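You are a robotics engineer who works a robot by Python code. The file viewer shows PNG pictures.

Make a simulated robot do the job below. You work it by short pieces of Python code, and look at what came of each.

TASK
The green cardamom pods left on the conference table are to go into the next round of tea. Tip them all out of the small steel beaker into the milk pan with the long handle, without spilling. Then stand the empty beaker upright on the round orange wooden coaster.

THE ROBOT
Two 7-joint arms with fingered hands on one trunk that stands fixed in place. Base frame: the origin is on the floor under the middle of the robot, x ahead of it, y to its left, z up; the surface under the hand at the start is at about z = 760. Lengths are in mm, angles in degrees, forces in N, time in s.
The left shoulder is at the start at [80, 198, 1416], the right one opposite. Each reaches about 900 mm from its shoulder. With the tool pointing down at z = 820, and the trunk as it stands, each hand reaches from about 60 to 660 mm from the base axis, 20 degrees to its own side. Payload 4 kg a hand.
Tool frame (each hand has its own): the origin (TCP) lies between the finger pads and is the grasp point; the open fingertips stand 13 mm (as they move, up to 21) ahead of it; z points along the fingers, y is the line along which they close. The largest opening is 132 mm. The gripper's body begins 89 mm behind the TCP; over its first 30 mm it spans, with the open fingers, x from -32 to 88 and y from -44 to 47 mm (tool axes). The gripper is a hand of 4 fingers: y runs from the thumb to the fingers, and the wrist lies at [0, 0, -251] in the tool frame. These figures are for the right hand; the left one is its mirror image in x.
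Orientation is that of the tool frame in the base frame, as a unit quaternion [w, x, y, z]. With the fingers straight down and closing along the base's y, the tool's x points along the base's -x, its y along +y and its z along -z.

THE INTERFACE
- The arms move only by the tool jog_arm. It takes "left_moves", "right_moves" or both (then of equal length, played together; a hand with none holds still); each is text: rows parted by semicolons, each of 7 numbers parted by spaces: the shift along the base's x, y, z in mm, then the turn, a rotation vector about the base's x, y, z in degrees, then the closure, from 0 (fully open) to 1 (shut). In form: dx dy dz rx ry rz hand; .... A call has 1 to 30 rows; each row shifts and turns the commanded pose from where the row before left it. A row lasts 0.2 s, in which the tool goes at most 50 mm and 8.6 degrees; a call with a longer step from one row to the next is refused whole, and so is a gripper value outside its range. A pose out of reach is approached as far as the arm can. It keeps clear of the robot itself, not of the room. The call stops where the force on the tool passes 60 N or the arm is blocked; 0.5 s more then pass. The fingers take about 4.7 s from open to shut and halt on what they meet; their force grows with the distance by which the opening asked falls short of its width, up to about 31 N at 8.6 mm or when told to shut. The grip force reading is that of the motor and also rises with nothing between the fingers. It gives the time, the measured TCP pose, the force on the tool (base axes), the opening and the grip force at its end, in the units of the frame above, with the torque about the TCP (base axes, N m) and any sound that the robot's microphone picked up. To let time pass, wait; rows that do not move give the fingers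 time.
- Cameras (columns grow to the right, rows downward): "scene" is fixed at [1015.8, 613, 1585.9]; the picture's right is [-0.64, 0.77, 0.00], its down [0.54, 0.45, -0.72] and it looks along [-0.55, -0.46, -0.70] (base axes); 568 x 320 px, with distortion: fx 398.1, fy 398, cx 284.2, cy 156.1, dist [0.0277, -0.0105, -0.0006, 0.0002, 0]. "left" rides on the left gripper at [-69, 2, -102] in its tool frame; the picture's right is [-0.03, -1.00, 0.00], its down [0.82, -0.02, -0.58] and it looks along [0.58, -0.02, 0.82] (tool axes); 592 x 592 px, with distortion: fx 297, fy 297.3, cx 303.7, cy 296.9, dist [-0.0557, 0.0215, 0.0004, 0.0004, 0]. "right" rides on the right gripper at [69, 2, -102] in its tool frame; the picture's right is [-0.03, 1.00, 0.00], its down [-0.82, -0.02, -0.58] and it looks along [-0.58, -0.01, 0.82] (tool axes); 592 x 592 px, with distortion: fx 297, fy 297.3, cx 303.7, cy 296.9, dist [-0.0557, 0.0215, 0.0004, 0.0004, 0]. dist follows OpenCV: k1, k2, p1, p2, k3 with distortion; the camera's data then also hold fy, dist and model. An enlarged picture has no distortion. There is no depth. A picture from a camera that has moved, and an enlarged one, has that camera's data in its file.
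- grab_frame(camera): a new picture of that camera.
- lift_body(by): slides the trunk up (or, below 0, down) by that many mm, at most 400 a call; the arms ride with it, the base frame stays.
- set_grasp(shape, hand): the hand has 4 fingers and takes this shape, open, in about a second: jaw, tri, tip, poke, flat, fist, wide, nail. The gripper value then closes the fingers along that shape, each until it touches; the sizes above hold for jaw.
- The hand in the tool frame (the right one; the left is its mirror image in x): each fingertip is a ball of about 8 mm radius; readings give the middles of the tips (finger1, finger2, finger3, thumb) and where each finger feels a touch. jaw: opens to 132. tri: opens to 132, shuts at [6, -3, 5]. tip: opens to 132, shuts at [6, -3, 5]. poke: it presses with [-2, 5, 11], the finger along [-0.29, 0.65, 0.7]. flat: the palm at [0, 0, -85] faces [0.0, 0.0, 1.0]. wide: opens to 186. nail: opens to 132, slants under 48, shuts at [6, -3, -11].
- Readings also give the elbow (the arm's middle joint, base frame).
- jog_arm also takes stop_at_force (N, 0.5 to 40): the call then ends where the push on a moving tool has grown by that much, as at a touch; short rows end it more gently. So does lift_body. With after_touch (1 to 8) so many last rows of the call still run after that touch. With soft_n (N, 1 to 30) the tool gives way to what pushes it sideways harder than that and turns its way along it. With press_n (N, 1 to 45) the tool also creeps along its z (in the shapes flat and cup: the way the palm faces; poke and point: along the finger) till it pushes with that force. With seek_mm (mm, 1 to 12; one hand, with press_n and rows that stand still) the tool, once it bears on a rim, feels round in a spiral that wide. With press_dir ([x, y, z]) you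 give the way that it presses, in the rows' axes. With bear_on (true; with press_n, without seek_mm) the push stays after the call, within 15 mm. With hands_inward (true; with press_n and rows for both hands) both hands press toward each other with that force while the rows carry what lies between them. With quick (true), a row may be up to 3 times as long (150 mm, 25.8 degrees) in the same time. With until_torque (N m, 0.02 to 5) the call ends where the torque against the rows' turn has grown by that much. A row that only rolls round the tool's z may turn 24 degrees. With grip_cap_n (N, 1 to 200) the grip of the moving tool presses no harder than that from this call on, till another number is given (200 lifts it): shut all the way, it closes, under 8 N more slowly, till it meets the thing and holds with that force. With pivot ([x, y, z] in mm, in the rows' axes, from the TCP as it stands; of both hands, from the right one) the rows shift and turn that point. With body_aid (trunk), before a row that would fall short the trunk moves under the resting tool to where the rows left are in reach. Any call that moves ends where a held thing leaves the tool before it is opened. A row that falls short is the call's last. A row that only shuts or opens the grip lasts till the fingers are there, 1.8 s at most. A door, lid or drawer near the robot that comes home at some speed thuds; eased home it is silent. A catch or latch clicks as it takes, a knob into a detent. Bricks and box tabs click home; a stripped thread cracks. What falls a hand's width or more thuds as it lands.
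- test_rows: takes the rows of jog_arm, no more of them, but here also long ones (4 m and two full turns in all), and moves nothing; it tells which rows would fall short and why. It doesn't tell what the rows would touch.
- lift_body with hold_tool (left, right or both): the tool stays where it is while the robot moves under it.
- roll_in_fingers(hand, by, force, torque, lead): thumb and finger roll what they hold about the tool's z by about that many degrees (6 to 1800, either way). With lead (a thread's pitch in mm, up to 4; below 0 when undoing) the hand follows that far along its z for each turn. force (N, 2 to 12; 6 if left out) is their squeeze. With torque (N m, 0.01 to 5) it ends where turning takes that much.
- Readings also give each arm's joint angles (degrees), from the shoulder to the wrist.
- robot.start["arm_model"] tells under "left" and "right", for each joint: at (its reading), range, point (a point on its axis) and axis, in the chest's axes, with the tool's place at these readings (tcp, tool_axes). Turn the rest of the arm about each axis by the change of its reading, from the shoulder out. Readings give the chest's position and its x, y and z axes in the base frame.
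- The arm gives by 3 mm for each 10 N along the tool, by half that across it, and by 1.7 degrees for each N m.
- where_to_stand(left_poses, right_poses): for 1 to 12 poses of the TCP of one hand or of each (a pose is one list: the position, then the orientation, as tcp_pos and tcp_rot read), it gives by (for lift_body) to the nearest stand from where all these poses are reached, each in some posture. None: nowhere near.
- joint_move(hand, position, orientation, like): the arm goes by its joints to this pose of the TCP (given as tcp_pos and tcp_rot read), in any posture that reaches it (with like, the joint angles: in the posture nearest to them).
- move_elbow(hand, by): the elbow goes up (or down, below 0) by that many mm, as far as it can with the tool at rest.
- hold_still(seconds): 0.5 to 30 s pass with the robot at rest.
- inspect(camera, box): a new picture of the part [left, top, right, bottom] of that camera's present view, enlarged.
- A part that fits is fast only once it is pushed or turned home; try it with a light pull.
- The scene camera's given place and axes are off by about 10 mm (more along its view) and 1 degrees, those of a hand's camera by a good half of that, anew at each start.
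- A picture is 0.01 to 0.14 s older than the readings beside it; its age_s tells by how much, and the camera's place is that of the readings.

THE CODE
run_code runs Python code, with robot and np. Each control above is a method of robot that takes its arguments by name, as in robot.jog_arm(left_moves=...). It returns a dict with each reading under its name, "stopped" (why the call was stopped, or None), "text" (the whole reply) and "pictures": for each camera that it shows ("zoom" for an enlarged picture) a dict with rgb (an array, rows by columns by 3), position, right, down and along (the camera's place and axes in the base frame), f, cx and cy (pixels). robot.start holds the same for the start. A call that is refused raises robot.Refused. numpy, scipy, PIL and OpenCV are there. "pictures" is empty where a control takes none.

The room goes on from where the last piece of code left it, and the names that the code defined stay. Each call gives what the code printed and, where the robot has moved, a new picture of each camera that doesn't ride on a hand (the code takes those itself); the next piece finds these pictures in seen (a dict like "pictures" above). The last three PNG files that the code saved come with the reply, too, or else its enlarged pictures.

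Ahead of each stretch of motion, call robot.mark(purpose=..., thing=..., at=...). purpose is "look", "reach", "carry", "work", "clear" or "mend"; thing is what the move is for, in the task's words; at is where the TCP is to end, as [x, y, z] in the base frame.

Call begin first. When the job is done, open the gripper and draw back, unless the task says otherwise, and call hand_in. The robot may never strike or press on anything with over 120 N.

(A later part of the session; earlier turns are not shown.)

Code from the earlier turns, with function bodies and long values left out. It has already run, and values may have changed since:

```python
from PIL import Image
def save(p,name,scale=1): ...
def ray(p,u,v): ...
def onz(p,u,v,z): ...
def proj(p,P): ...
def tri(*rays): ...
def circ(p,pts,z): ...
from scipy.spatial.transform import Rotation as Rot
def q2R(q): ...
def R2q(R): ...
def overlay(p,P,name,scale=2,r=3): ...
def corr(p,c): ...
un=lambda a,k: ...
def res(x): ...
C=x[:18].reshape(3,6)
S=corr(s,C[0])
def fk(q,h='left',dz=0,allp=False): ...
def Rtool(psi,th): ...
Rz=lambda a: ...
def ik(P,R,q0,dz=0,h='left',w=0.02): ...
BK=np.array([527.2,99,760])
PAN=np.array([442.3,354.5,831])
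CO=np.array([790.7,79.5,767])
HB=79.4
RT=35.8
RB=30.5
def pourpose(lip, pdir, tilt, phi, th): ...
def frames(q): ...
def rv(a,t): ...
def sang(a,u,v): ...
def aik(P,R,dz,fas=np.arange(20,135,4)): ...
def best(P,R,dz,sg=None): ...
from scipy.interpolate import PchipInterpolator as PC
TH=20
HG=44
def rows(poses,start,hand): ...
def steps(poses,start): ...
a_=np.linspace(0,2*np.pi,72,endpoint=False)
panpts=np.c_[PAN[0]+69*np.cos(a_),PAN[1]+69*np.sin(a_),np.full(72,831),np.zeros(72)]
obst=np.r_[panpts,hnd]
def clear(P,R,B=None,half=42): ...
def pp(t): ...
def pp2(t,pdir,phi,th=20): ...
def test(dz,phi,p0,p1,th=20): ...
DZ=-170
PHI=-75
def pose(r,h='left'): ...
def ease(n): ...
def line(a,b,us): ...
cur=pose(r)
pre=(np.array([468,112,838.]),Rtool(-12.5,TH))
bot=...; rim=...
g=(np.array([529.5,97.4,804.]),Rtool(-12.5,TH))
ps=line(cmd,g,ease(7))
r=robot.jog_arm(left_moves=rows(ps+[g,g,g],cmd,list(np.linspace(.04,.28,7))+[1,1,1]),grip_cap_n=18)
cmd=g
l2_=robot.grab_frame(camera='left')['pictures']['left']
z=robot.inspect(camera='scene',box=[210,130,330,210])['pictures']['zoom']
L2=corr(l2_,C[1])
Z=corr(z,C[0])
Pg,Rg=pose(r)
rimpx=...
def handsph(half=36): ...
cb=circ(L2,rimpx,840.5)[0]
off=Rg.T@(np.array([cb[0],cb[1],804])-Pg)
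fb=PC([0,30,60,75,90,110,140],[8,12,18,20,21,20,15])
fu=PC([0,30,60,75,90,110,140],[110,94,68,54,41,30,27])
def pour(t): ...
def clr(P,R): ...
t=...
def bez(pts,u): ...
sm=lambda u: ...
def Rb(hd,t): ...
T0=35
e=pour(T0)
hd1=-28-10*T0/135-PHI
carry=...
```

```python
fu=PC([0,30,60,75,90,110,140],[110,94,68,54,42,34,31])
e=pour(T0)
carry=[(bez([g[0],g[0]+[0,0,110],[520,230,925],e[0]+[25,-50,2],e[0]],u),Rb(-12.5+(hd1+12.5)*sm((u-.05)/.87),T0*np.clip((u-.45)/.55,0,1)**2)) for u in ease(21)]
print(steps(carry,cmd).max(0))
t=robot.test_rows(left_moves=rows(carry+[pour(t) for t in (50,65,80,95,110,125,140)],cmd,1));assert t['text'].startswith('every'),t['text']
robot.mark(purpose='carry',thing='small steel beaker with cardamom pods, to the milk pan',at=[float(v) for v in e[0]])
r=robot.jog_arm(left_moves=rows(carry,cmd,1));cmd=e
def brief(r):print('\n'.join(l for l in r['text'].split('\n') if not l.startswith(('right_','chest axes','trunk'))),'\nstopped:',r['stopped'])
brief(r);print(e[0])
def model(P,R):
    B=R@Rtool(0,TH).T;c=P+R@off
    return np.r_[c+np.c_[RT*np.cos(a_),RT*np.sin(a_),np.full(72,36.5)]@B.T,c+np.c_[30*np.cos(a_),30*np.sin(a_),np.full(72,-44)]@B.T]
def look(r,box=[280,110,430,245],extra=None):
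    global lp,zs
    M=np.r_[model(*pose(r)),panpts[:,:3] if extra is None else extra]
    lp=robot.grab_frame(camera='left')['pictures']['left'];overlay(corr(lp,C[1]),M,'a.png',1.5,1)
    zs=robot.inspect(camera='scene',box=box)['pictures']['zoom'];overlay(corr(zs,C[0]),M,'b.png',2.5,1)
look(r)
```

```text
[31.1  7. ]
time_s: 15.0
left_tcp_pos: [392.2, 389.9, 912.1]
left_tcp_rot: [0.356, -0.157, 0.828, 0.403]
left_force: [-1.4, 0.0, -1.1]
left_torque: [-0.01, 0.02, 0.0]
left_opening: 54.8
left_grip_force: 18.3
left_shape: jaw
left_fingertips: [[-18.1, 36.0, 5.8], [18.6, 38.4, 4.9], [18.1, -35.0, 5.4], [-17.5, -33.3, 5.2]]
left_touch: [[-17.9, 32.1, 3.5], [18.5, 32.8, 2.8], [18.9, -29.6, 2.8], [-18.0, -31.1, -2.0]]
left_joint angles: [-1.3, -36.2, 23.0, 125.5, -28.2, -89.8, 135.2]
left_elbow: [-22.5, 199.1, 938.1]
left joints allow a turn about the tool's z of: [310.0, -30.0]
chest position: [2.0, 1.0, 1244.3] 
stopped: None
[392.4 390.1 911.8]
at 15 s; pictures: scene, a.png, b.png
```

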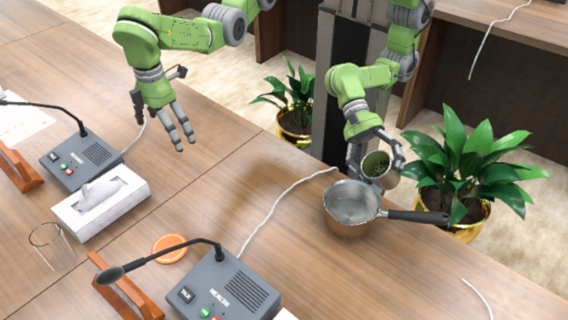

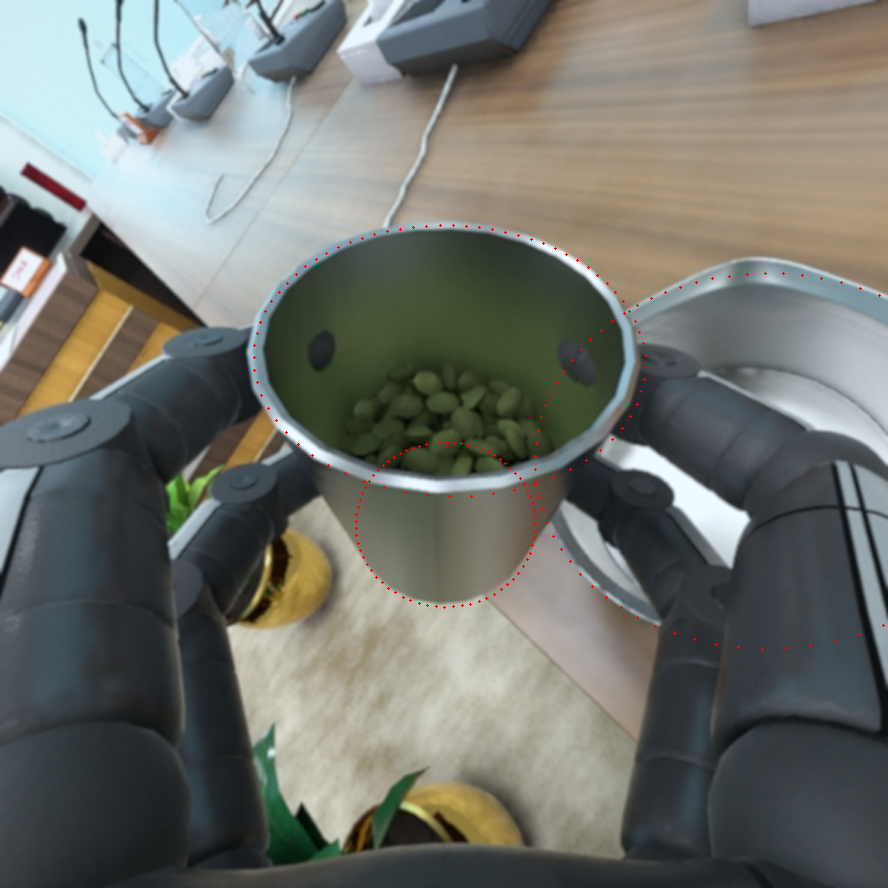

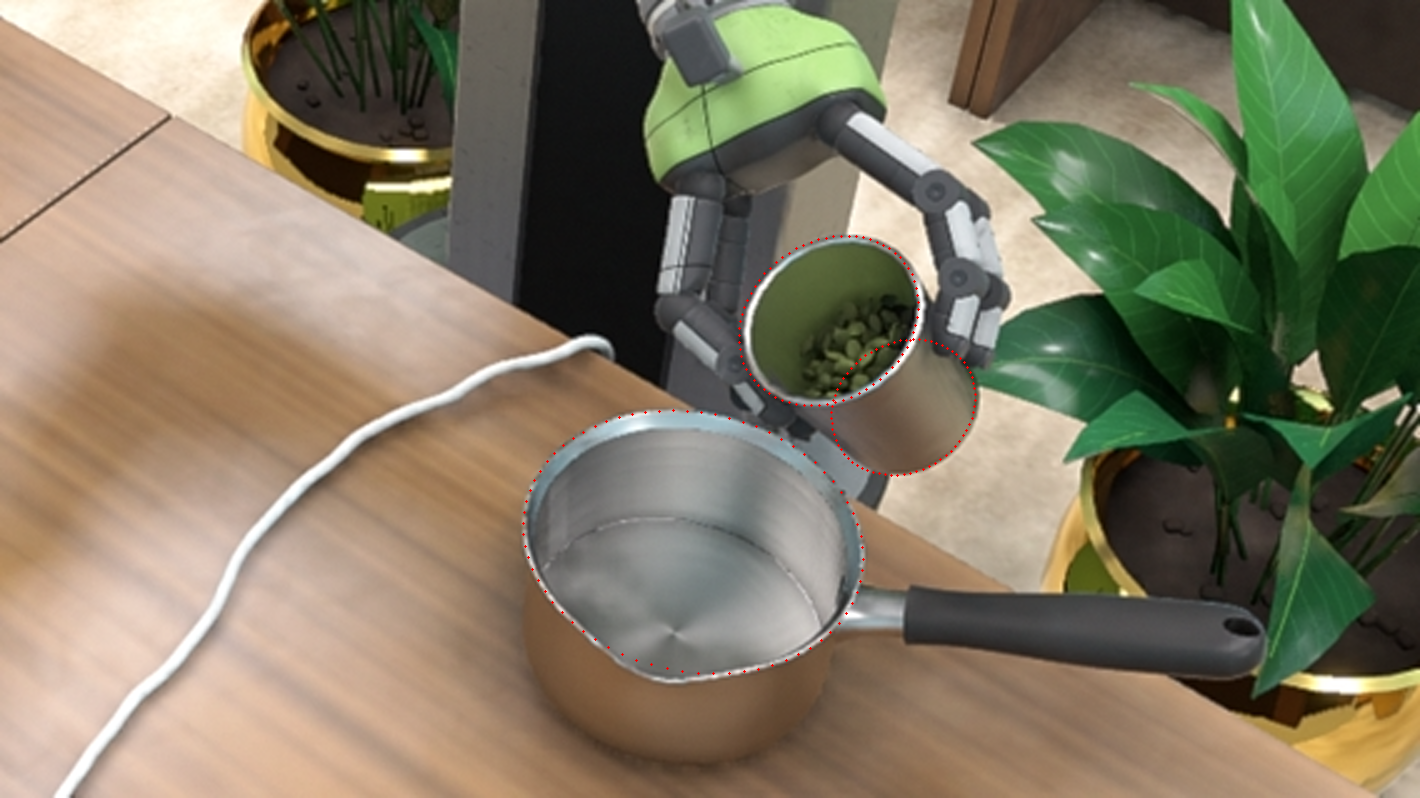

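```python
inc=np.r_[2,4,5,5,4.5,4,3.5,3,2.5,2.5,np.full(20,1.8)];ts=T0+np.cumsum(inc);print(ts[-1])
ps=[pour(t) for t in ts];print(steps(ps,cmd).max(0),min(clr(*p)[0] for p in ps))
t=robot.test_rows(left_moves=rows(ps,cmd,1));assert t['text'].startswith('every'),t['text']
robot.mark(purpose='work',thing='tip the cardamom pods from the beaker into the milk pan',at=[float(v) for v in pour(138)[0]])
r=robot.jog_arm(left_moves=rows(ps,cmd,1));cmd=ps[-1];tc=ts[-1];brief(r);look(r)
```

```text
106.99999999999994
[1.5 5. ] 15.326429019871995
time_s: 21.6
left_tcp_pos: [409.5, 383.7, 909.5]
left_tcp_rot: [-0.052, 0.216, 0.721, 0.657]
left_force: [0.1, -0.5, -1.0]
left_torque: [0.02, -0.02, 0.05]
left_opening: 54.8
left_grip_force: 18.2
left_shape: jaw
left_fingertips: [[-18.1, 36.0, 5.8], [18.6, 38.4, 4.9], [18.1, -35.0, 5.4], [-17.5, -33.3, 5.2]]
left_touch: [[-18.9, 31.6, 3.4], [19.2, 33.0, 2.8], [18.7, -30.2, 2.7], [-17.3, -30.6, -3.3]]
left_joint angles: [-11.9, -22.3, 23.0, 100.2, -46.3, -111.2, 94.3]
left_elbow: [58.7, 202.1, 920.6]
left joints allow a turn about the tool's z of: [270.0, -80.0]
chest position: [3.3, 1.0, 1244.8] 
stopped: None
at 23 s; pictures: scene, a.png, b.png
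```

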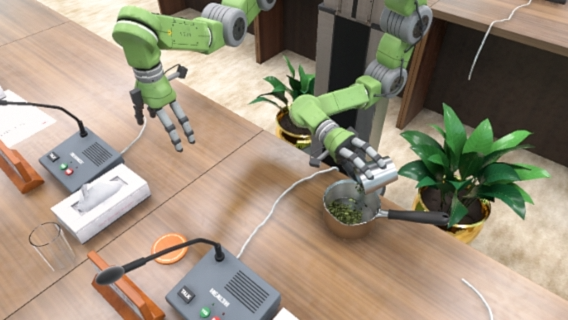

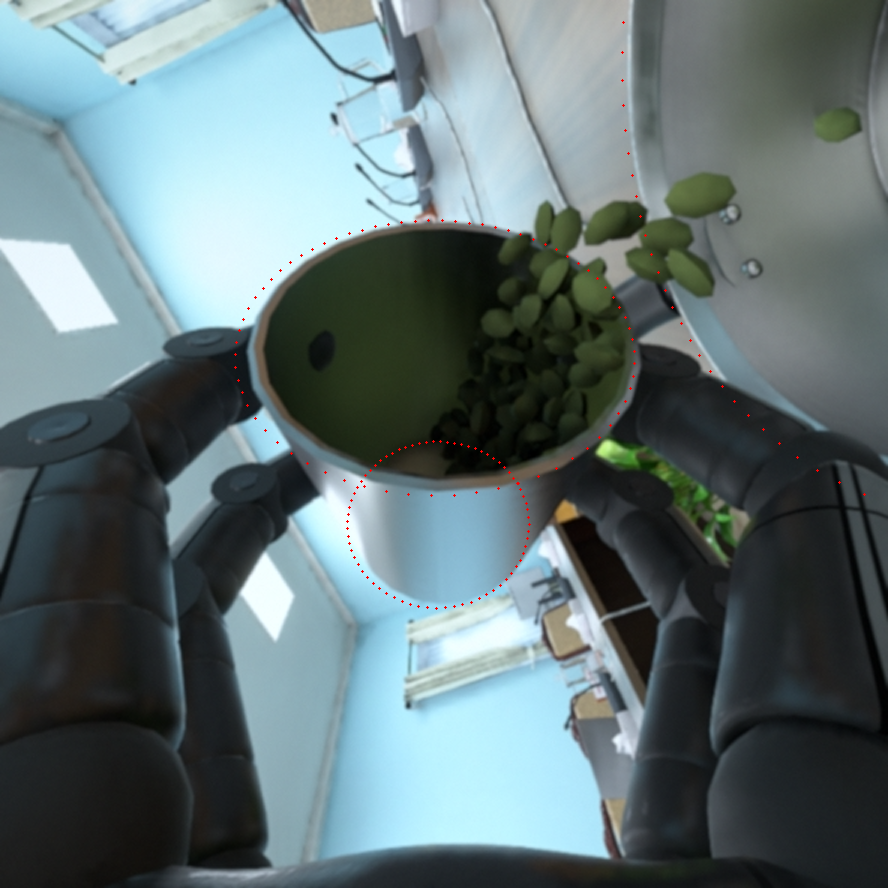

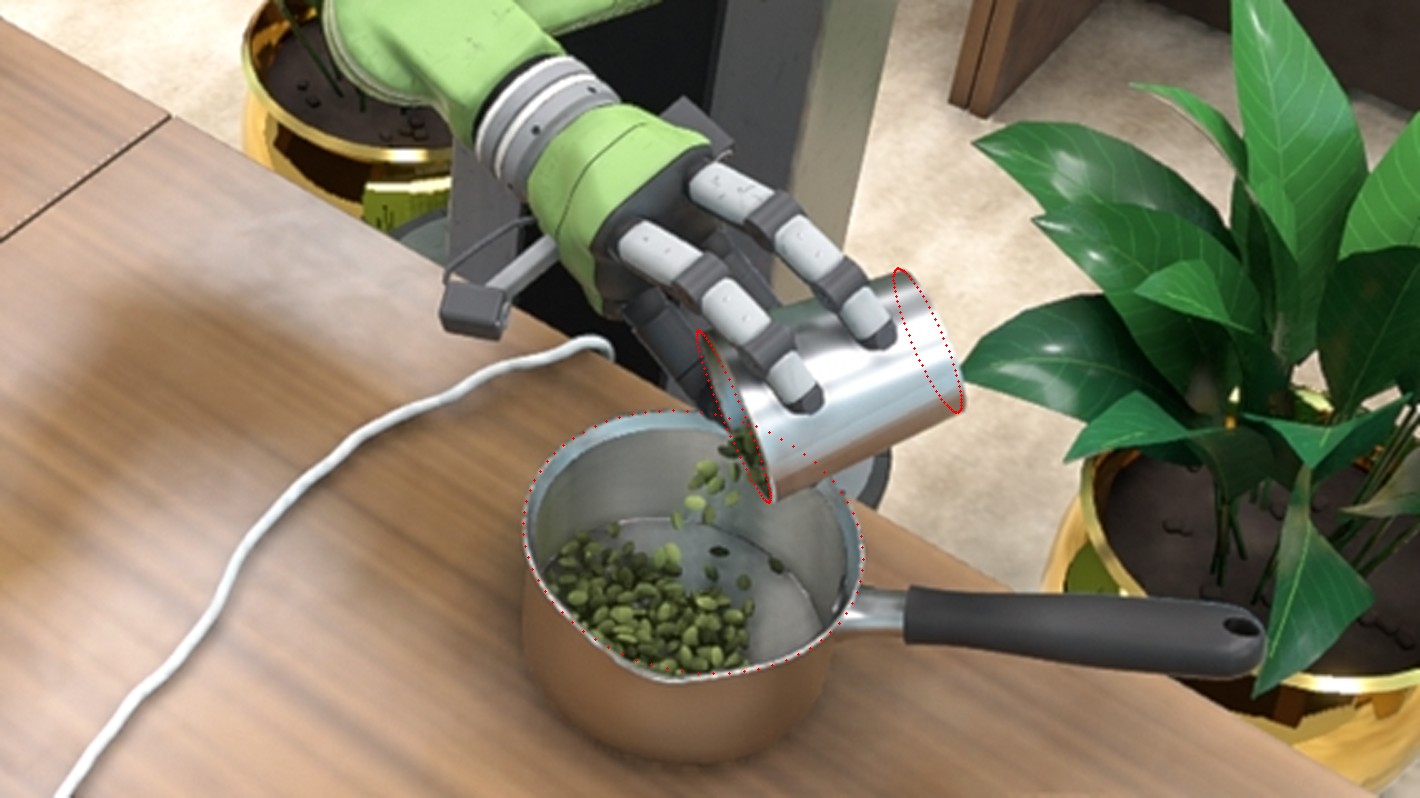

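```python
fb=PC([0,30,60,75,90,110,140],[8,12,18,20,21,20,18])
inc=np.r_[np.full(8,1.8),2.2,2.6,3,3,3,2.2,1];ts=tc+np.cumsum(inc);print(ts[-1])
ps=[pour(t) for t in ts];ps+=[ps[-1]]*3;print(steps(ps,cmd).max(0),min(clr(*p)[0] for p in ps))
t=robot.test_rows(left_moves=rows(ps,cmd,1));assert t['text'].startswith('every'),t['text']
r=robot.jog_arm(left_moves=rows(ps,cmd,1));cmd=ps[-1];tc=ts[-1];brief(r);look(r)
zi=robot.inspect(camera='left',box=[150,110,450,370])['pictures']['zoom']
im=(255*(np.asarray(zi['rgb'])/255.)**.6).astype(np.uint8);Image.fromarray(im).resize((888,888)).save('c.png')
```

```text
138.39999999999995
[2.8 3. ] 14.260082901650904
time_s: 28.4
left_tcp_pos: [433.3, 367.9, 910.9]
left_tcp_rot: [-0.229, 0.354, 0.572, 0.704]
left_force: [0.1, -0.7, -0.8]
left_mean force: [-0.02, 0.06, -0.53]
left_torque: [0.03, 0.02, 0.01]
left_opening: 54.8
left_grip_force: 18.4
left_shape: jaw
left_fingertips: [[-18.1, 36.0, 5.8], [18.6, 38.4, 4.9], [18.1, -35.0, 5.4], [-17.5, -33.3, 5.2]]
left_touch: [[-17.4, 31.6, 3.3], [18.5, 33.2, 2.7], [18.8, -29.8, 3.5], [-17.9, -31.5, -2.8]]
left_joint angles: [-14.1, -17.7, 20.7, 88.2, -60.2, -109.7, 74.5]
left_elbow: [74.9, 201.9, 919.2]
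left joints allow a turn about the tool's z of: [250.0, -100.0]
chest position: [3.3, 0.9, 1244.8] 
stopped: None
at 28 s; pictures: scene, a.png, b.png, c.png
```

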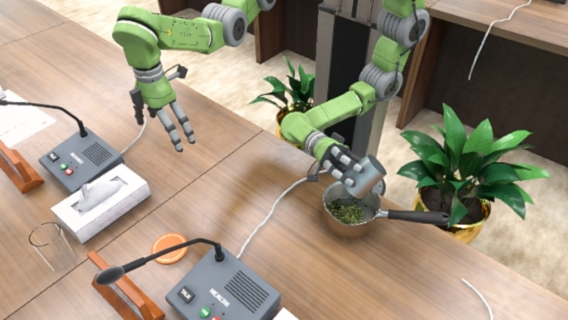

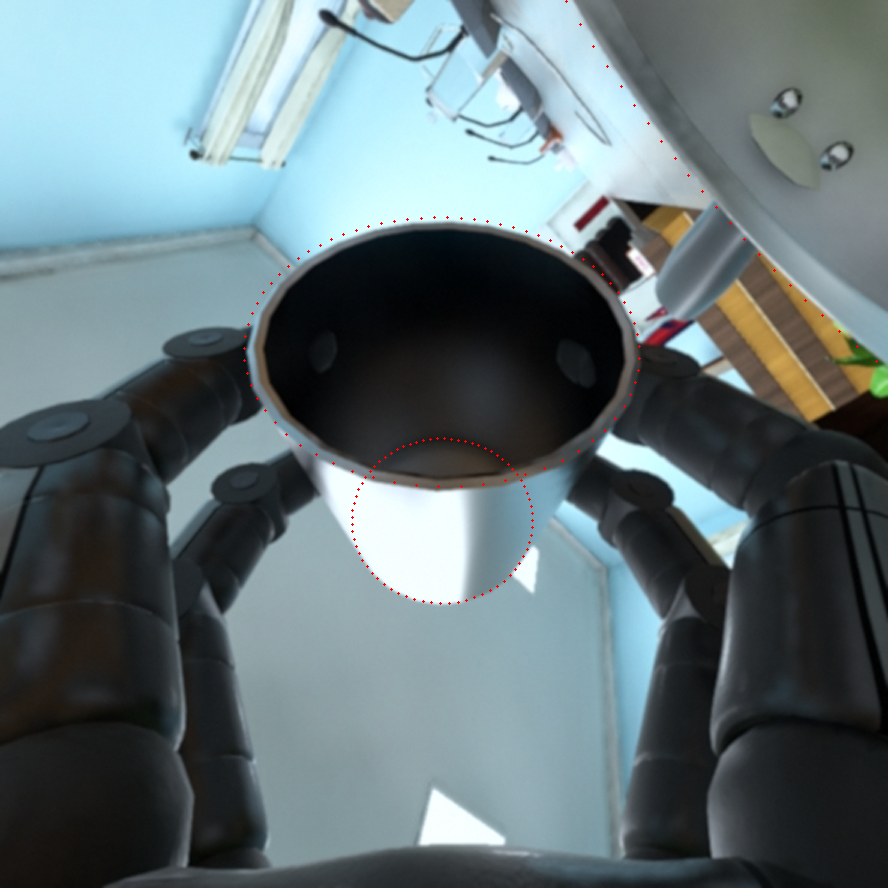

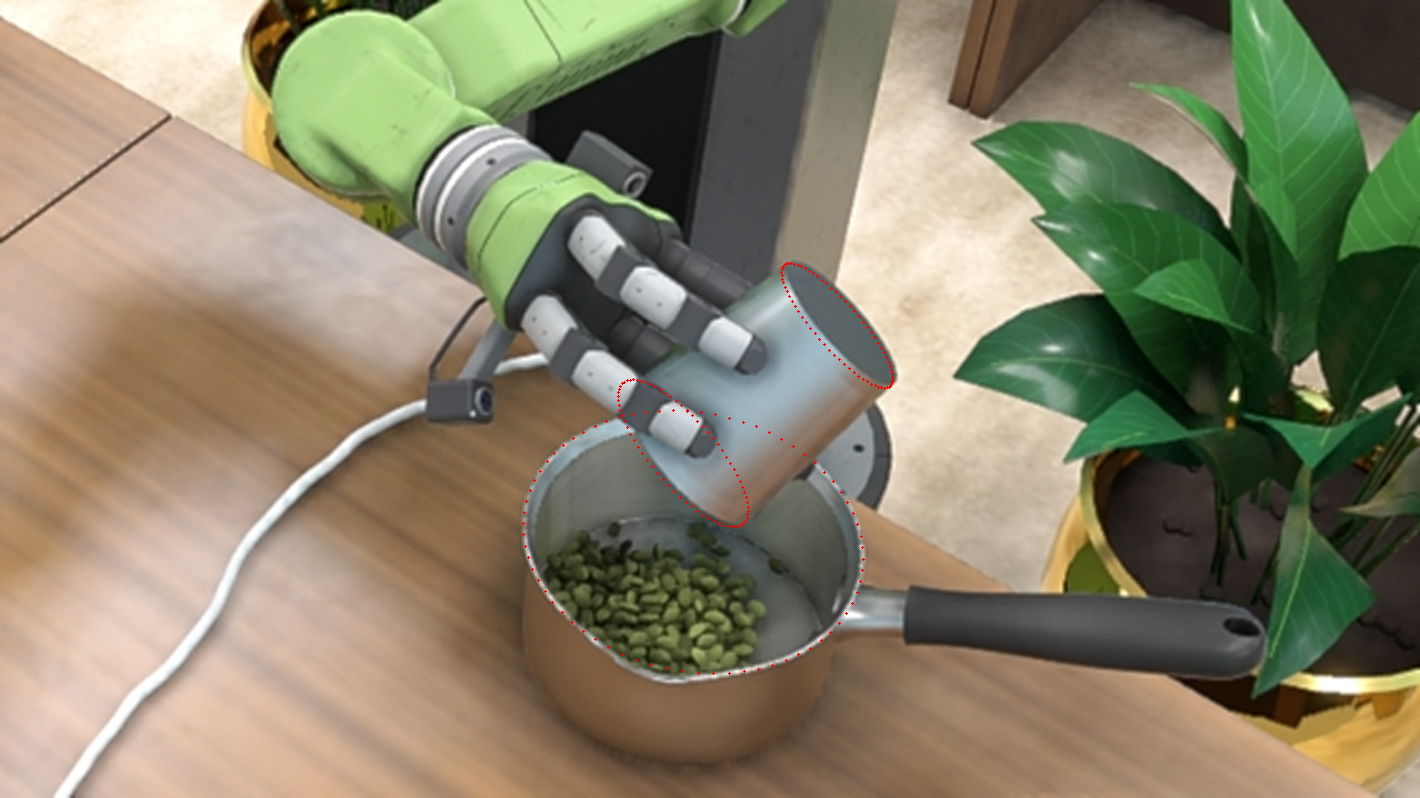

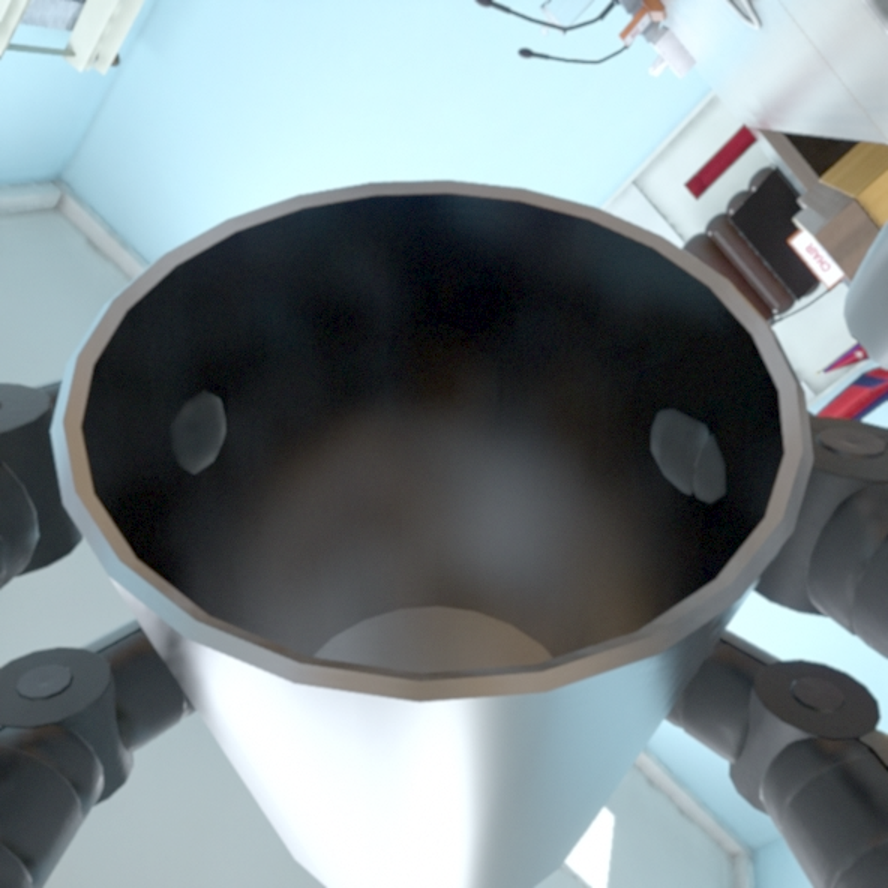

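```python
def Rax(hd,az,t):
    k=np.array([-np.sin(np.radians(az)),np.cos(np.radians(az)),0]);return Rot.from_rotvec(k*np.radians(t)).as_matrix()@Rtool(hd,TH)
mid=(np.array([462,325,920.]),Rax(40,-2,46))
back=line(cmd,mid,ease(19));back=[(P+[0,0,8*np.sin(np.pi*u)],R) for (P,R),u in zip(back,ease(19))]
print(steps(back,cmd).max(0),[round(clr(*p)[0]) for p in back])
for p in back[::3]:print(best(*p,DZ,-1))
v=S['position']-mid[0];v/=np.linalg.norm(v);print('off axis',np.degrees(np.arccos(v@(mid[1]@Rtool(0,TH).T)[:,2])))
Rp=Rtool(-9,TH);over=(CO+[0,0,HG+16]-Rp@off,Rp)
def tocoaster(n=21):
    out=[]
    for u in ease(n):
        out.append((bez([mid[0],[540,200,915],[600,85,865],over[0]+[-45,6,22],over[0]],u),line(mid,over,[sm(u/.8)*.5+.5*(1-(1-min(1,u/.8))**2)])[0][1]))
    return out
go=tocoaster()
print(steps(go,mid).max(0))
for p in go[::2]:print(p[0],clr(*p),best(*p,DZ,-1)[1])
print(robot.test_rows(left_moves=rows(back[::2]+go[::2]+[(over[0]-[0,0,20],Rp)],cmd,1))['text'])
r1=robot.grab_frame(camera='right')['pictures']['right']
cring=np.r_[np.c_[CO[0]+43.5*np.cos(a_),CO[1]+43.5*np.sin(a_),np.full(72,760)],np.c_[CO[0]+35.1*np.cos(a_),CO[1]+35.1*np.sin(a_),np.full(72,766)]]
uv=proj(corr(r1,C[2]),CO)[0]
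zr=robot.inspect(camera='right',box=[int(uv[0]-70),int(uv[1]-70),int(uv[0]+70),int(uv[1]+70)])['pictures']['zoom'];overlay(corr(zr,C[2]),cring,'a.png',1.5,1)
overlay(L2,cring,'b.png',5,2);Image.open('b.png').crop((900,250,1700,750)).save('b.png')
```

```text
[4.3 8.1] [16, 18, 20, 22, 24, 26, 27, 31, 36, 43, 48, 49, 49, 51, 52, 51, 50, 48, 48]
(np.float64(41.49797389093545), array([ -13.8,  -24.5,   35.8,   76.7,  -59.6, -109.8,   78.2]))
(np.float64(45.66838014388854), array([ -14.5,  -13.6,   19.7,   89.9,  -51.7, -115.6,   82.3]))
(np.float64(39.734309384390755), array([ -14.6,  -21.4,   45.1,   76.4,  -37.1, -124.3,  100.6]))
(np.float64(33.290216612785315), array([ -12.9,  -23.1,   55.1,   76. ,  -20.7, -130.7,  118.5]))
(np.float64(31.04255604072847), array([  -9.8,  -24.3,   58.3,   82. ,   -6.5, -133. ,  133.5]))
(np.float64(29.00583798108795), array([  -6.5,  -28. ,   61.6,   86.4,    1.9, -129.9,  143. ]))
(np.float64(25.975419176119175), array([  -5. ,  -31.8,   65.8,   86. ,    3.8, -126.1,  146. ]))
off axis 21.272955200589738
[34.1  7.4]
[464.1 321.7 919.9] [ 46.1 110.5  45.6] [  -5.4  -31.8   65.7   86.     3.8 -125.8  146.1]
[479.  297.6 918.1] [ 37.5 108.2  42.8] [  -8.3  -31.3   64.8   86.6    3.2 -122.6  146.4]
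[505.6 255.8 912.5] [ 44.1 101.9  37. ] [ -12.4  -29.6   60.    89.5    1.6 -114.7  145. ]
[541.8 205.7 901.6] [77.9 90.8 28.4] [ -15.5  -23.3   46.    97.2   -0.5 -101.4  140.1]
[587.3 157.6 886.7] [115.5  77.1  18.2] [-15.8 -16.4  31.7 100.7  -2.5 -80.3 131.5]
[640.  120.  870.5] [156.7  63.4   8.6] [-13.4 -10.9  25.7  93.2  -2.2 -56.1 119.7]
[694.1  96.6 855.9] [159.4  51.1   2.1] [-10.9 -11.2  41.1  66.1   0.2 -32.8 106.5]
[741.   85.1 844. ] [156.9  40.1   0. ] [ -9.9   2.9  29.   60.    4.1 -25.5  98.9]
[773.9  80.6 835.1] [166.2  31.2   0. ] [ -9.8  12.3  23.7  52.    2.9 -20.8  97.8]
[791.1  78.8 829.1] [171.6  25.2   0. ] [ -9.7  16.3  25.   42.7   1.6 -16.2  96.7]
[796.1  78.2 826.9] [173.3  23.    0. ] [ -9.6  19.5  19.6  44.9   1.7 -16.2  96.6]
every row is in reach
left fingertips at the last pose, as now bent (base frame): [[812.0, 111.0, 823.0], [801.0, 115.0, 789.0], [789.0, 43.0, 789.0], [801.0, 42.0, 823.0]]
at 28 s; pictures: scene, a.png, b.png
```

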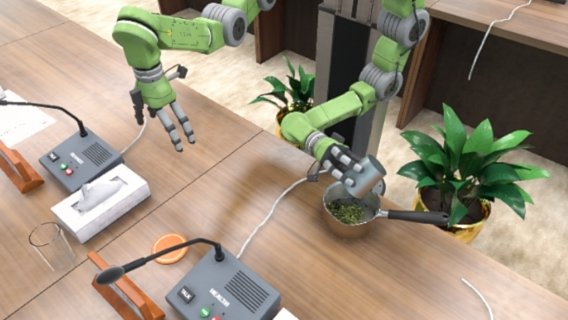

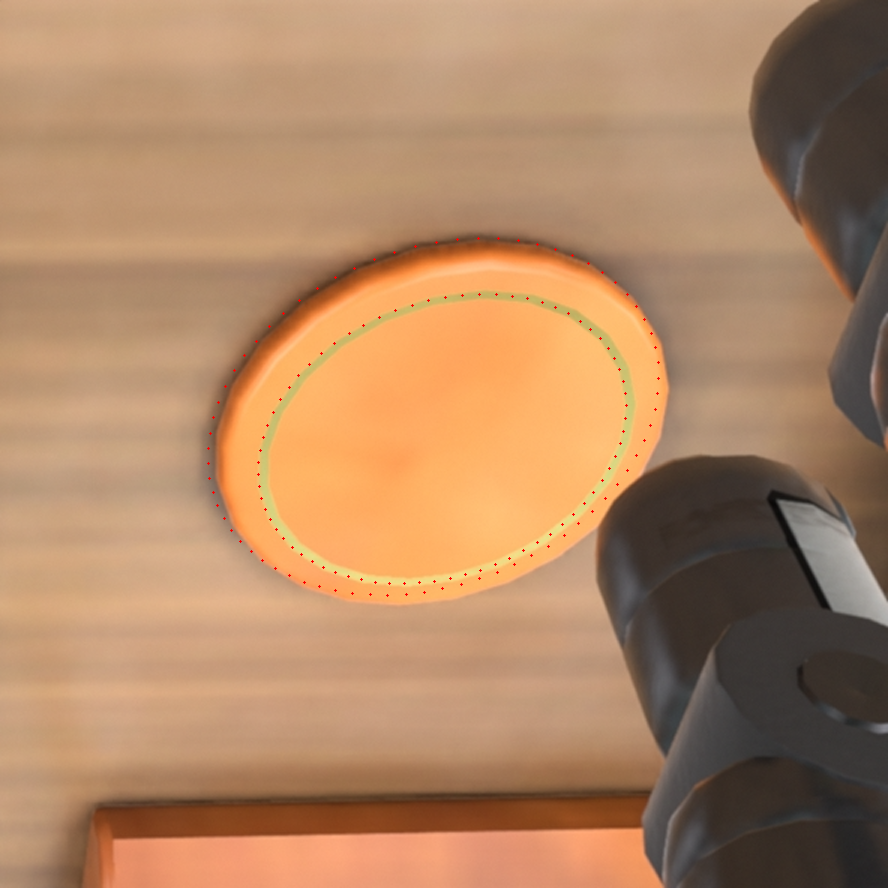

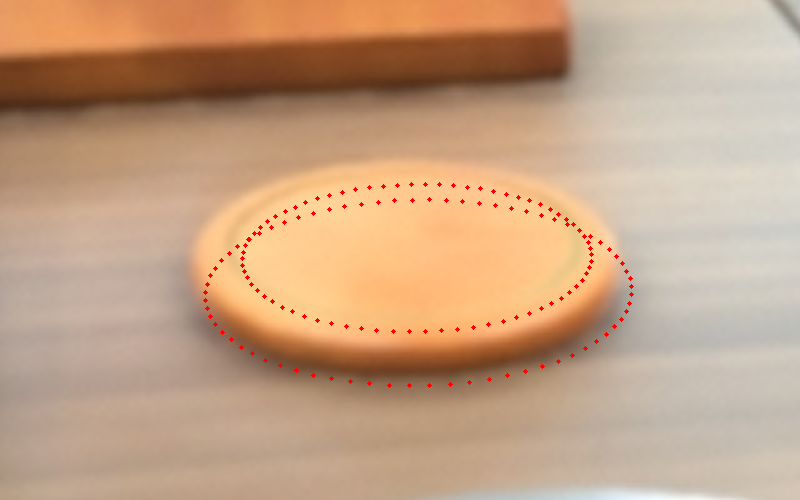

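```python
CO=np.array([791,80.3,767.]);over=(CO+[0,0,HG+12]-Rp@off,Rp)
robot.mark(purpose='carry',thing='empty steel beaker, to the round orange coaster',at=[float(v) for v in over[0]-[0,0,12]])
r=robot.jog_arm(left_moves=rows(back,cmd,1));cmd=back[-1];brief(r)
uv=proj(S,pose(r)[0]+[20,0,20])[0]
look(r)
z=robot.inspect(camera='scene',box=[int(uv[0]-40),int(uv[1]-27),int(uv[0]+40),int(uv[1]+27)])['pictures']['zoom'];save(z,'c.png',2)
```

```text
time_s: 32.7
left_tcp_pos: [462.4, 323.7, 920.7]
left_tcp_rot: [0.198, -0.176, 0.917, 0.299]
left_force: [-0.4, 0.3, -0.9]
left_torque: [0.0, -0.05, 0.0]
left_opening: 54.8
left_grip_force: 17.6
left_shape: jaw
left_fingertips: [[-18.1, 36.0, 5.8], [18.6, 38.4, 4.9], [18.1, -35.0, 5.4], [-17.5, -33.3, 5.2]]
left_touch: [[-18.5, 32.3, 3.5], [18.8, 32.6, 3.0], [18.7, -30.9, 2.9], [-17.5, -31.3, -2.3]]
left_joint angles: [-5.4, -11.4, 32.9, 109.6, 12.2, -141.4, 149.4]
left_elbow: [139.5, 189.9, 935.2]
left joints allow a turn about the tool's z of: [320.0, -20.0]
chest position: [3.5, 0.9, 1244.8] 
stopped: None
at 33 s; pictures: scene, a.png, b.png, c.png
```

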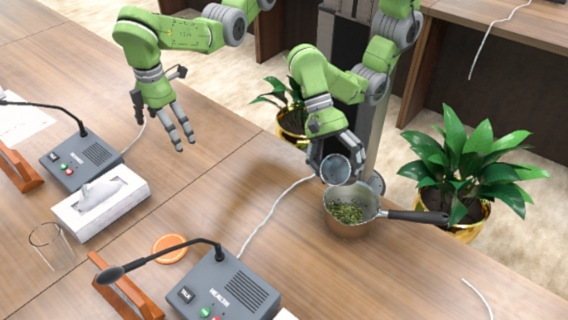

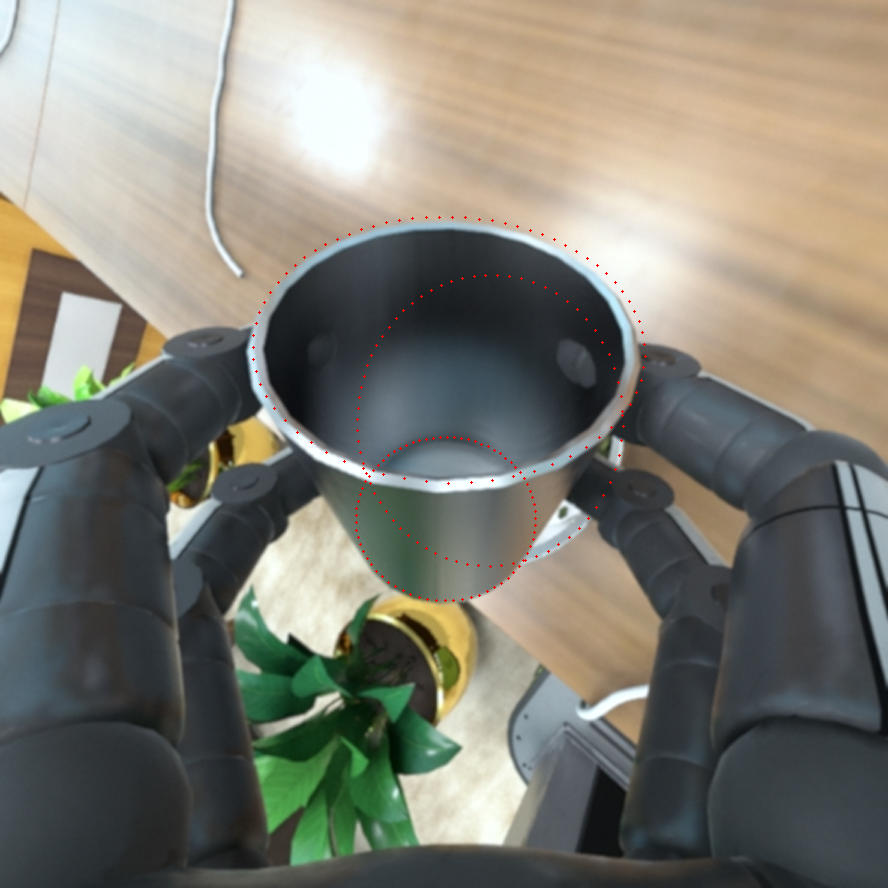

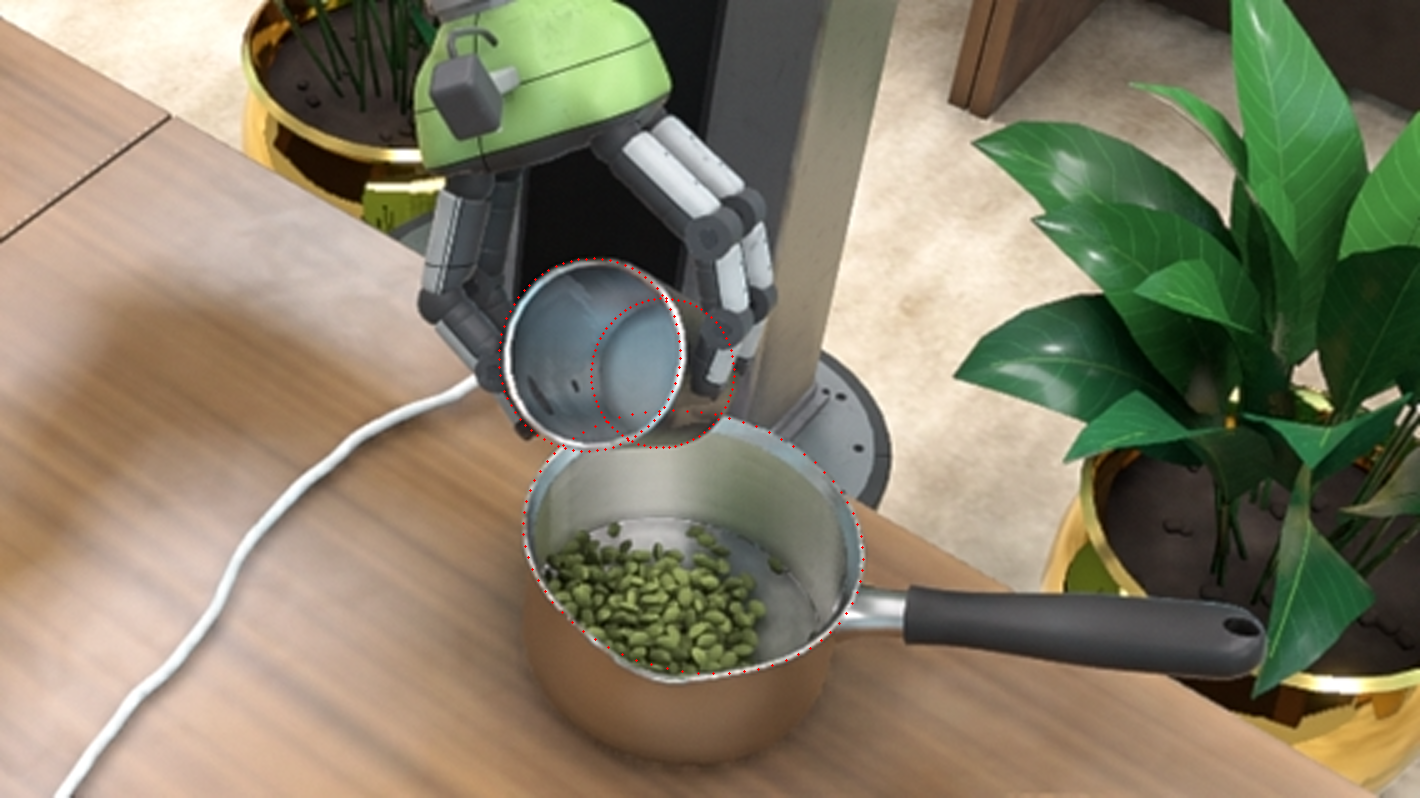

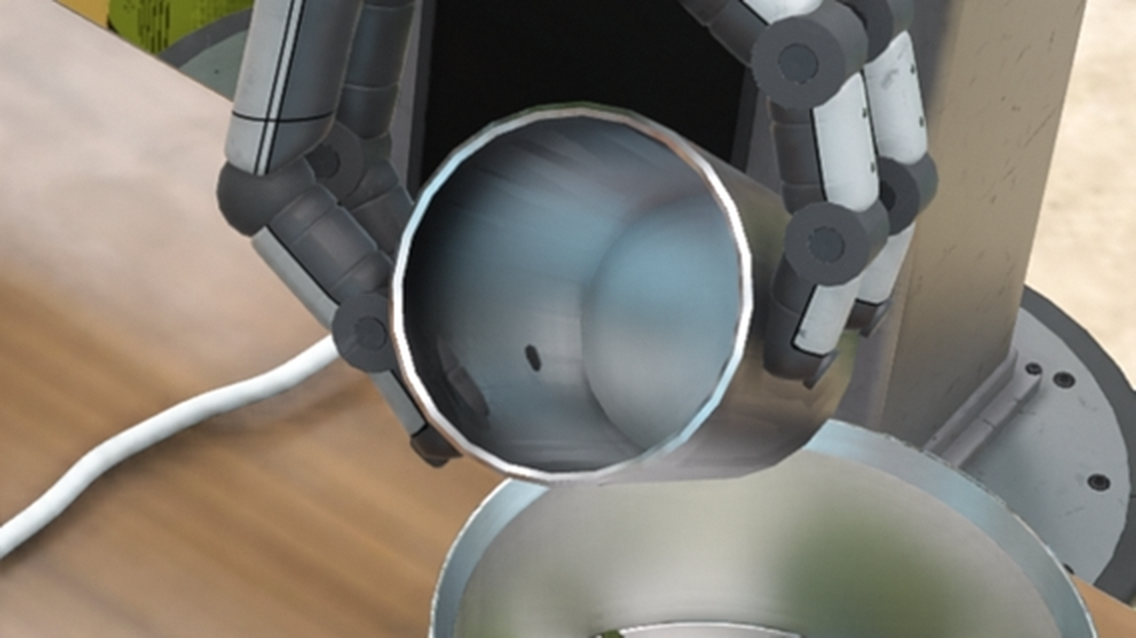

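```python
go=tocoaster()
t=robot.test_rows(left_moves=rows(go+[(over[0]-[0,0,18],Rp)],cmd,1));assert t['text'].startswith('every'),t['text']
r=robot.jog_arm(left_moves=rows(go,cmd,1));cmd=go[-1];brief(r);print(cmd[0])
if r['stopped'] is None and np.linalg.norm(pose(r)[0]-cmd[0])<3:
    r=robot.jog_arm(left_moves='; '.join(['0 0 -3 0 0 0 1']*2+['0 0 -2 0 0 0 1']+['0 0 -1 0 0 0 1']*9),stop_at_force=3);brief(r)
look(r,[110,180,240,280],cring)
r2=robot.grab_frame(camera='right')['pictures']['right'];save(r2,'c.png',1.5)
```

```text
time_s: 37.9
left_tcp_pos: [796.2, 78.1, 823.0]
left_tcp_rot: [0.572, 0.066, 0.816, -0.046]
left_force: [-0.3, 0.4, -0.4]
left_torque: [0.01, 0.0, -0.02]
left_opening: 54.9
left_grip_force: 18.4
left_shape: jaw
left_fingertips: [[-18.1, 36.0, 5.8], [18.6, 38.4, 4.9], [18.1, -35.0, 5.4], [-17.5, -33.3, 5.2]]
left_touch: [[-18.1, 32.2, 2.8], [18.6, 32.7, 3.7], [19.6, -30.4, 3.3], [-17.5, -31.3, -2.5]]
left_joint angles: [-9.7, 26.2, 1.3, 59.9, 3.5, -20.0, 96.6]
left_elbow: [261.8, 167.9, 962.2]
left joints allow a turn about the tool's z of: [270.0, -70.0]
chest position: [3.9, -0.5, 1243.8] 
stopped: None
[796.4  79.  822.9]
time_s: 40.5
left_tcp_pos: [796.7, 77.6, 813.0]
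left_tcp_rot: [0.572, 0.066, 0.816, -0.046]
left_force: [0.0, 0.1, 1.2]
left_torque: [0.04, 0.01, 0.0]
left_opening: 54.9
left_grip_force: 17.9
left_shape: jaw
left_fingertips: [[-18.1, 36.0, 5.8], [18.6, 38.4, 4.9], [18.1, -35.0, 5.4], [-17.5, -33.3, 5.2]]
left_touch: [[-17.4, 32.4, 2.3], [18.5, 32.7, 4.1], [19.2, -29.2, 3.0], [-18.2, -30.8, -2.5]]
left_joint angles: [-9.7, 27.2, 0.2, 57.6, 2.4, -17.2, 96.2]
left_elbow: [263.4, 167.9, 963.1]
left joints allow a turn about the tool's z of: [270.0, -70.0]
chest position: [3.7, -0.6, 1243.8]
stopped in row 11 (left hand): the force on the tool changed by as much as was asked; the commanded pose now lies on the row's line, as far along as the tool got 
stopped: stopped in row 11 (left hand): the force on the tool changed by as much as was asked; the commanded pose now lies on the row's line, as far along as the tool got
at 41 s; pictures: scene, a.png, b.png, c.png
```

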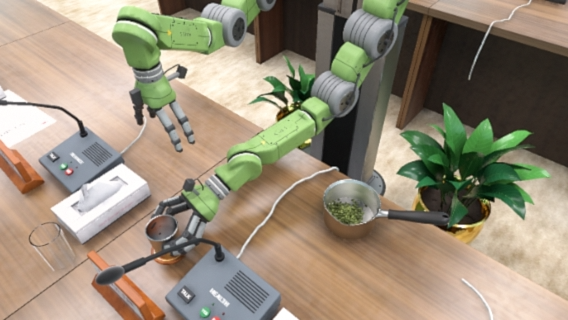

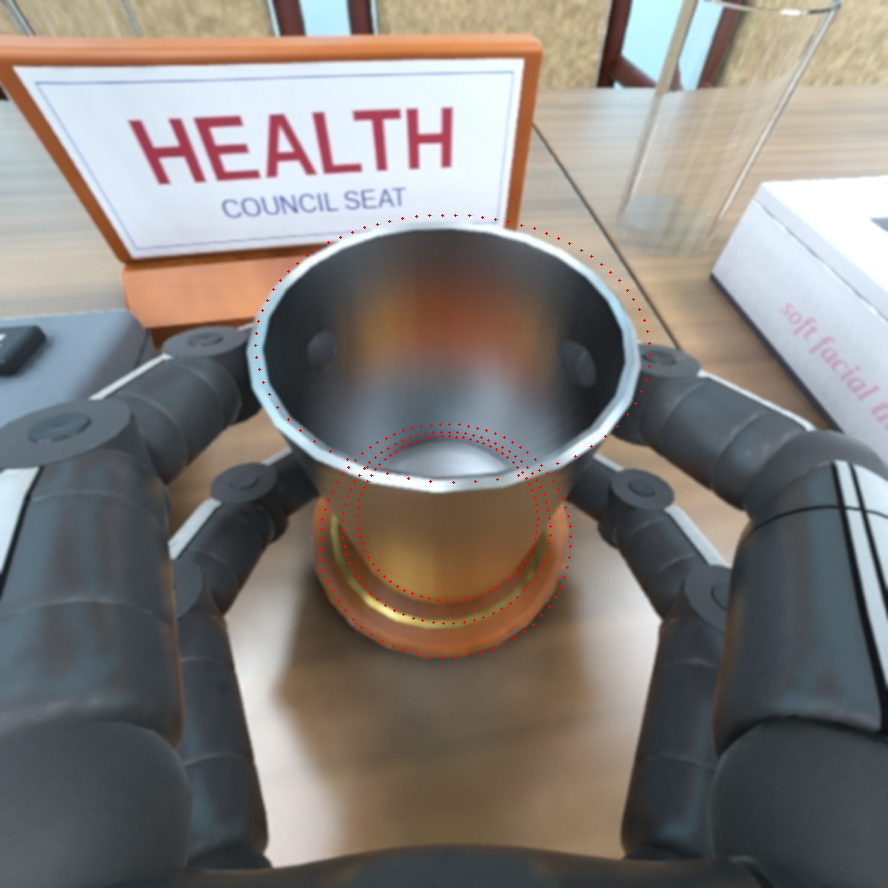

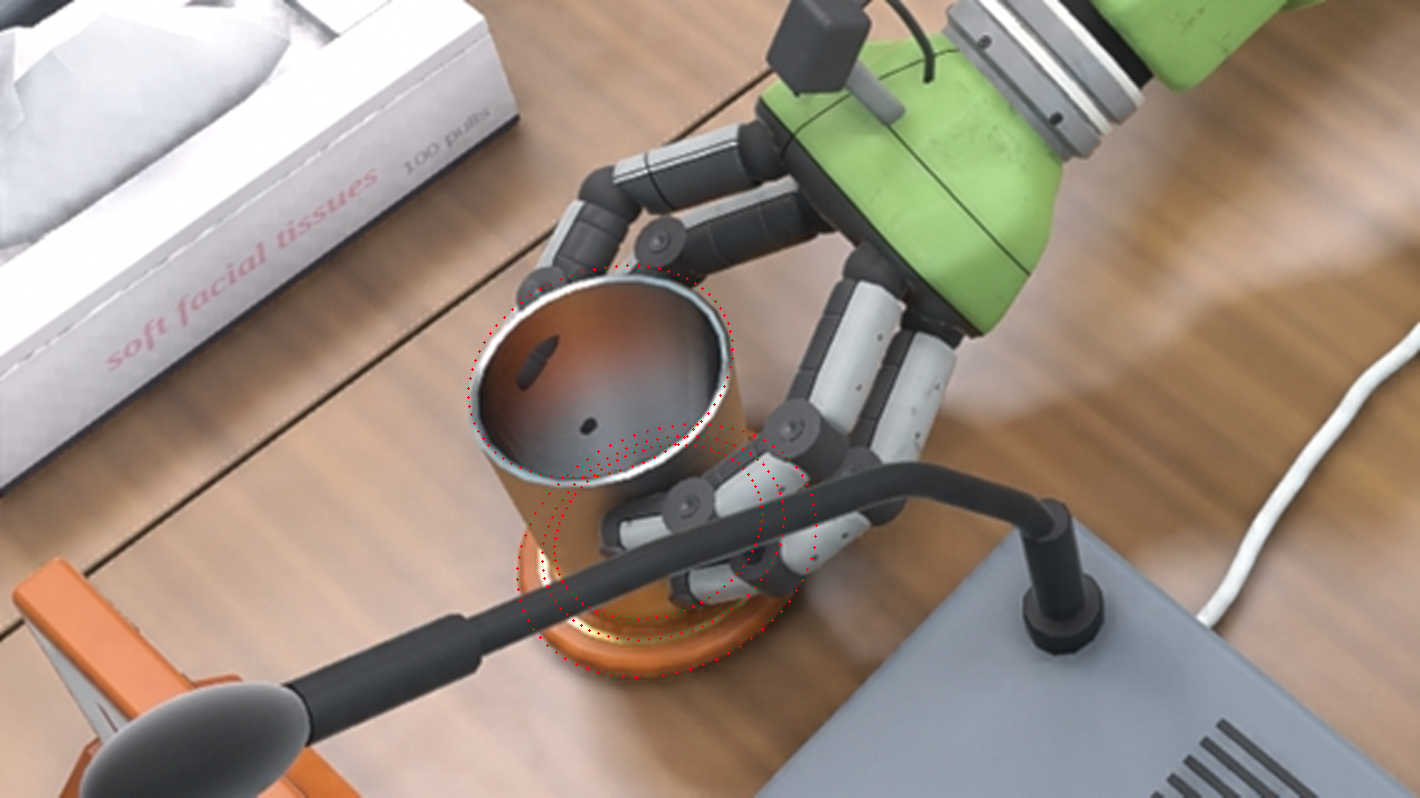

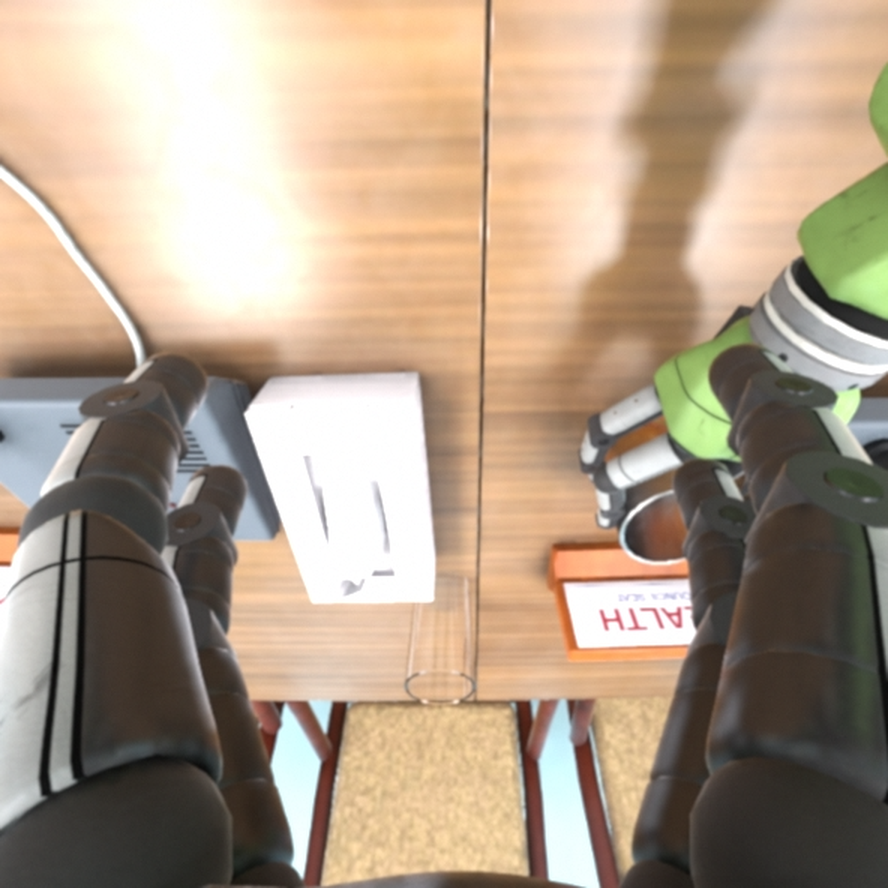

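```python
cur=(pose(r)[0],Rp);end=(np.array([620,112,868.]),Rp)
ps=line(cur,end,ease(9));hs=[.22,.22,.2,.15,.1,.05,0,0,0]
t=robot.test_rows(left_moves=rows(ps,cur,hs));assert t['text'].startswith('every'),t['text']
robot.mark(purpose='clear',thing='empty steel beaker on the coaster',at=[620,112,868])
r=robot.jog_arm(left_moves=rows([cur]+ps,cur,[.22]+hs));brief(r)
save(robot.grab_frame(camera='left')['pictures']['left'],'a.png',1.5)
save(robot.inspect(camera='scene',box=[110,180,240,280])['pictures']['zoom'],'b.png',2)
save(robot.inspect(camera='scene',box=[230,140,470,290])['pictures']['zoom'],'c.png',2.5)
```

```text
time_s: 44.5
left_tcp_pos: [618.2, 111.4, 867.2]
left_tcp_rot: [0.573, 0.065, 0.816, -0.046]
left_force: [0.0, 0.2, 0.2]
left_torque: [-0.01, -0.03, -0.02]
left_opening: 131.3
left_grip_force: 0.1
left_shape: jaw
left_fingertips: [[-18.4, 73.1, 4.8], [17.9, 72.7, 5.4], [17.5, -73.8, 5.1], [-18.0, -74.3, 4.0]]
left_joint angles: [-8.9, -13.1, 14.7, 102.8, 10.7, -39.8, 99.7]
left_elbow: [83.3, 197.0, 913.8]
left joints allow a turn about the tool's z of: [270.0, -70.0]
chest position: [4.1, 0.8, 1244.0] 
stopped: None
at 44 s; pictures: scene, a.png, b.png, c.png
```

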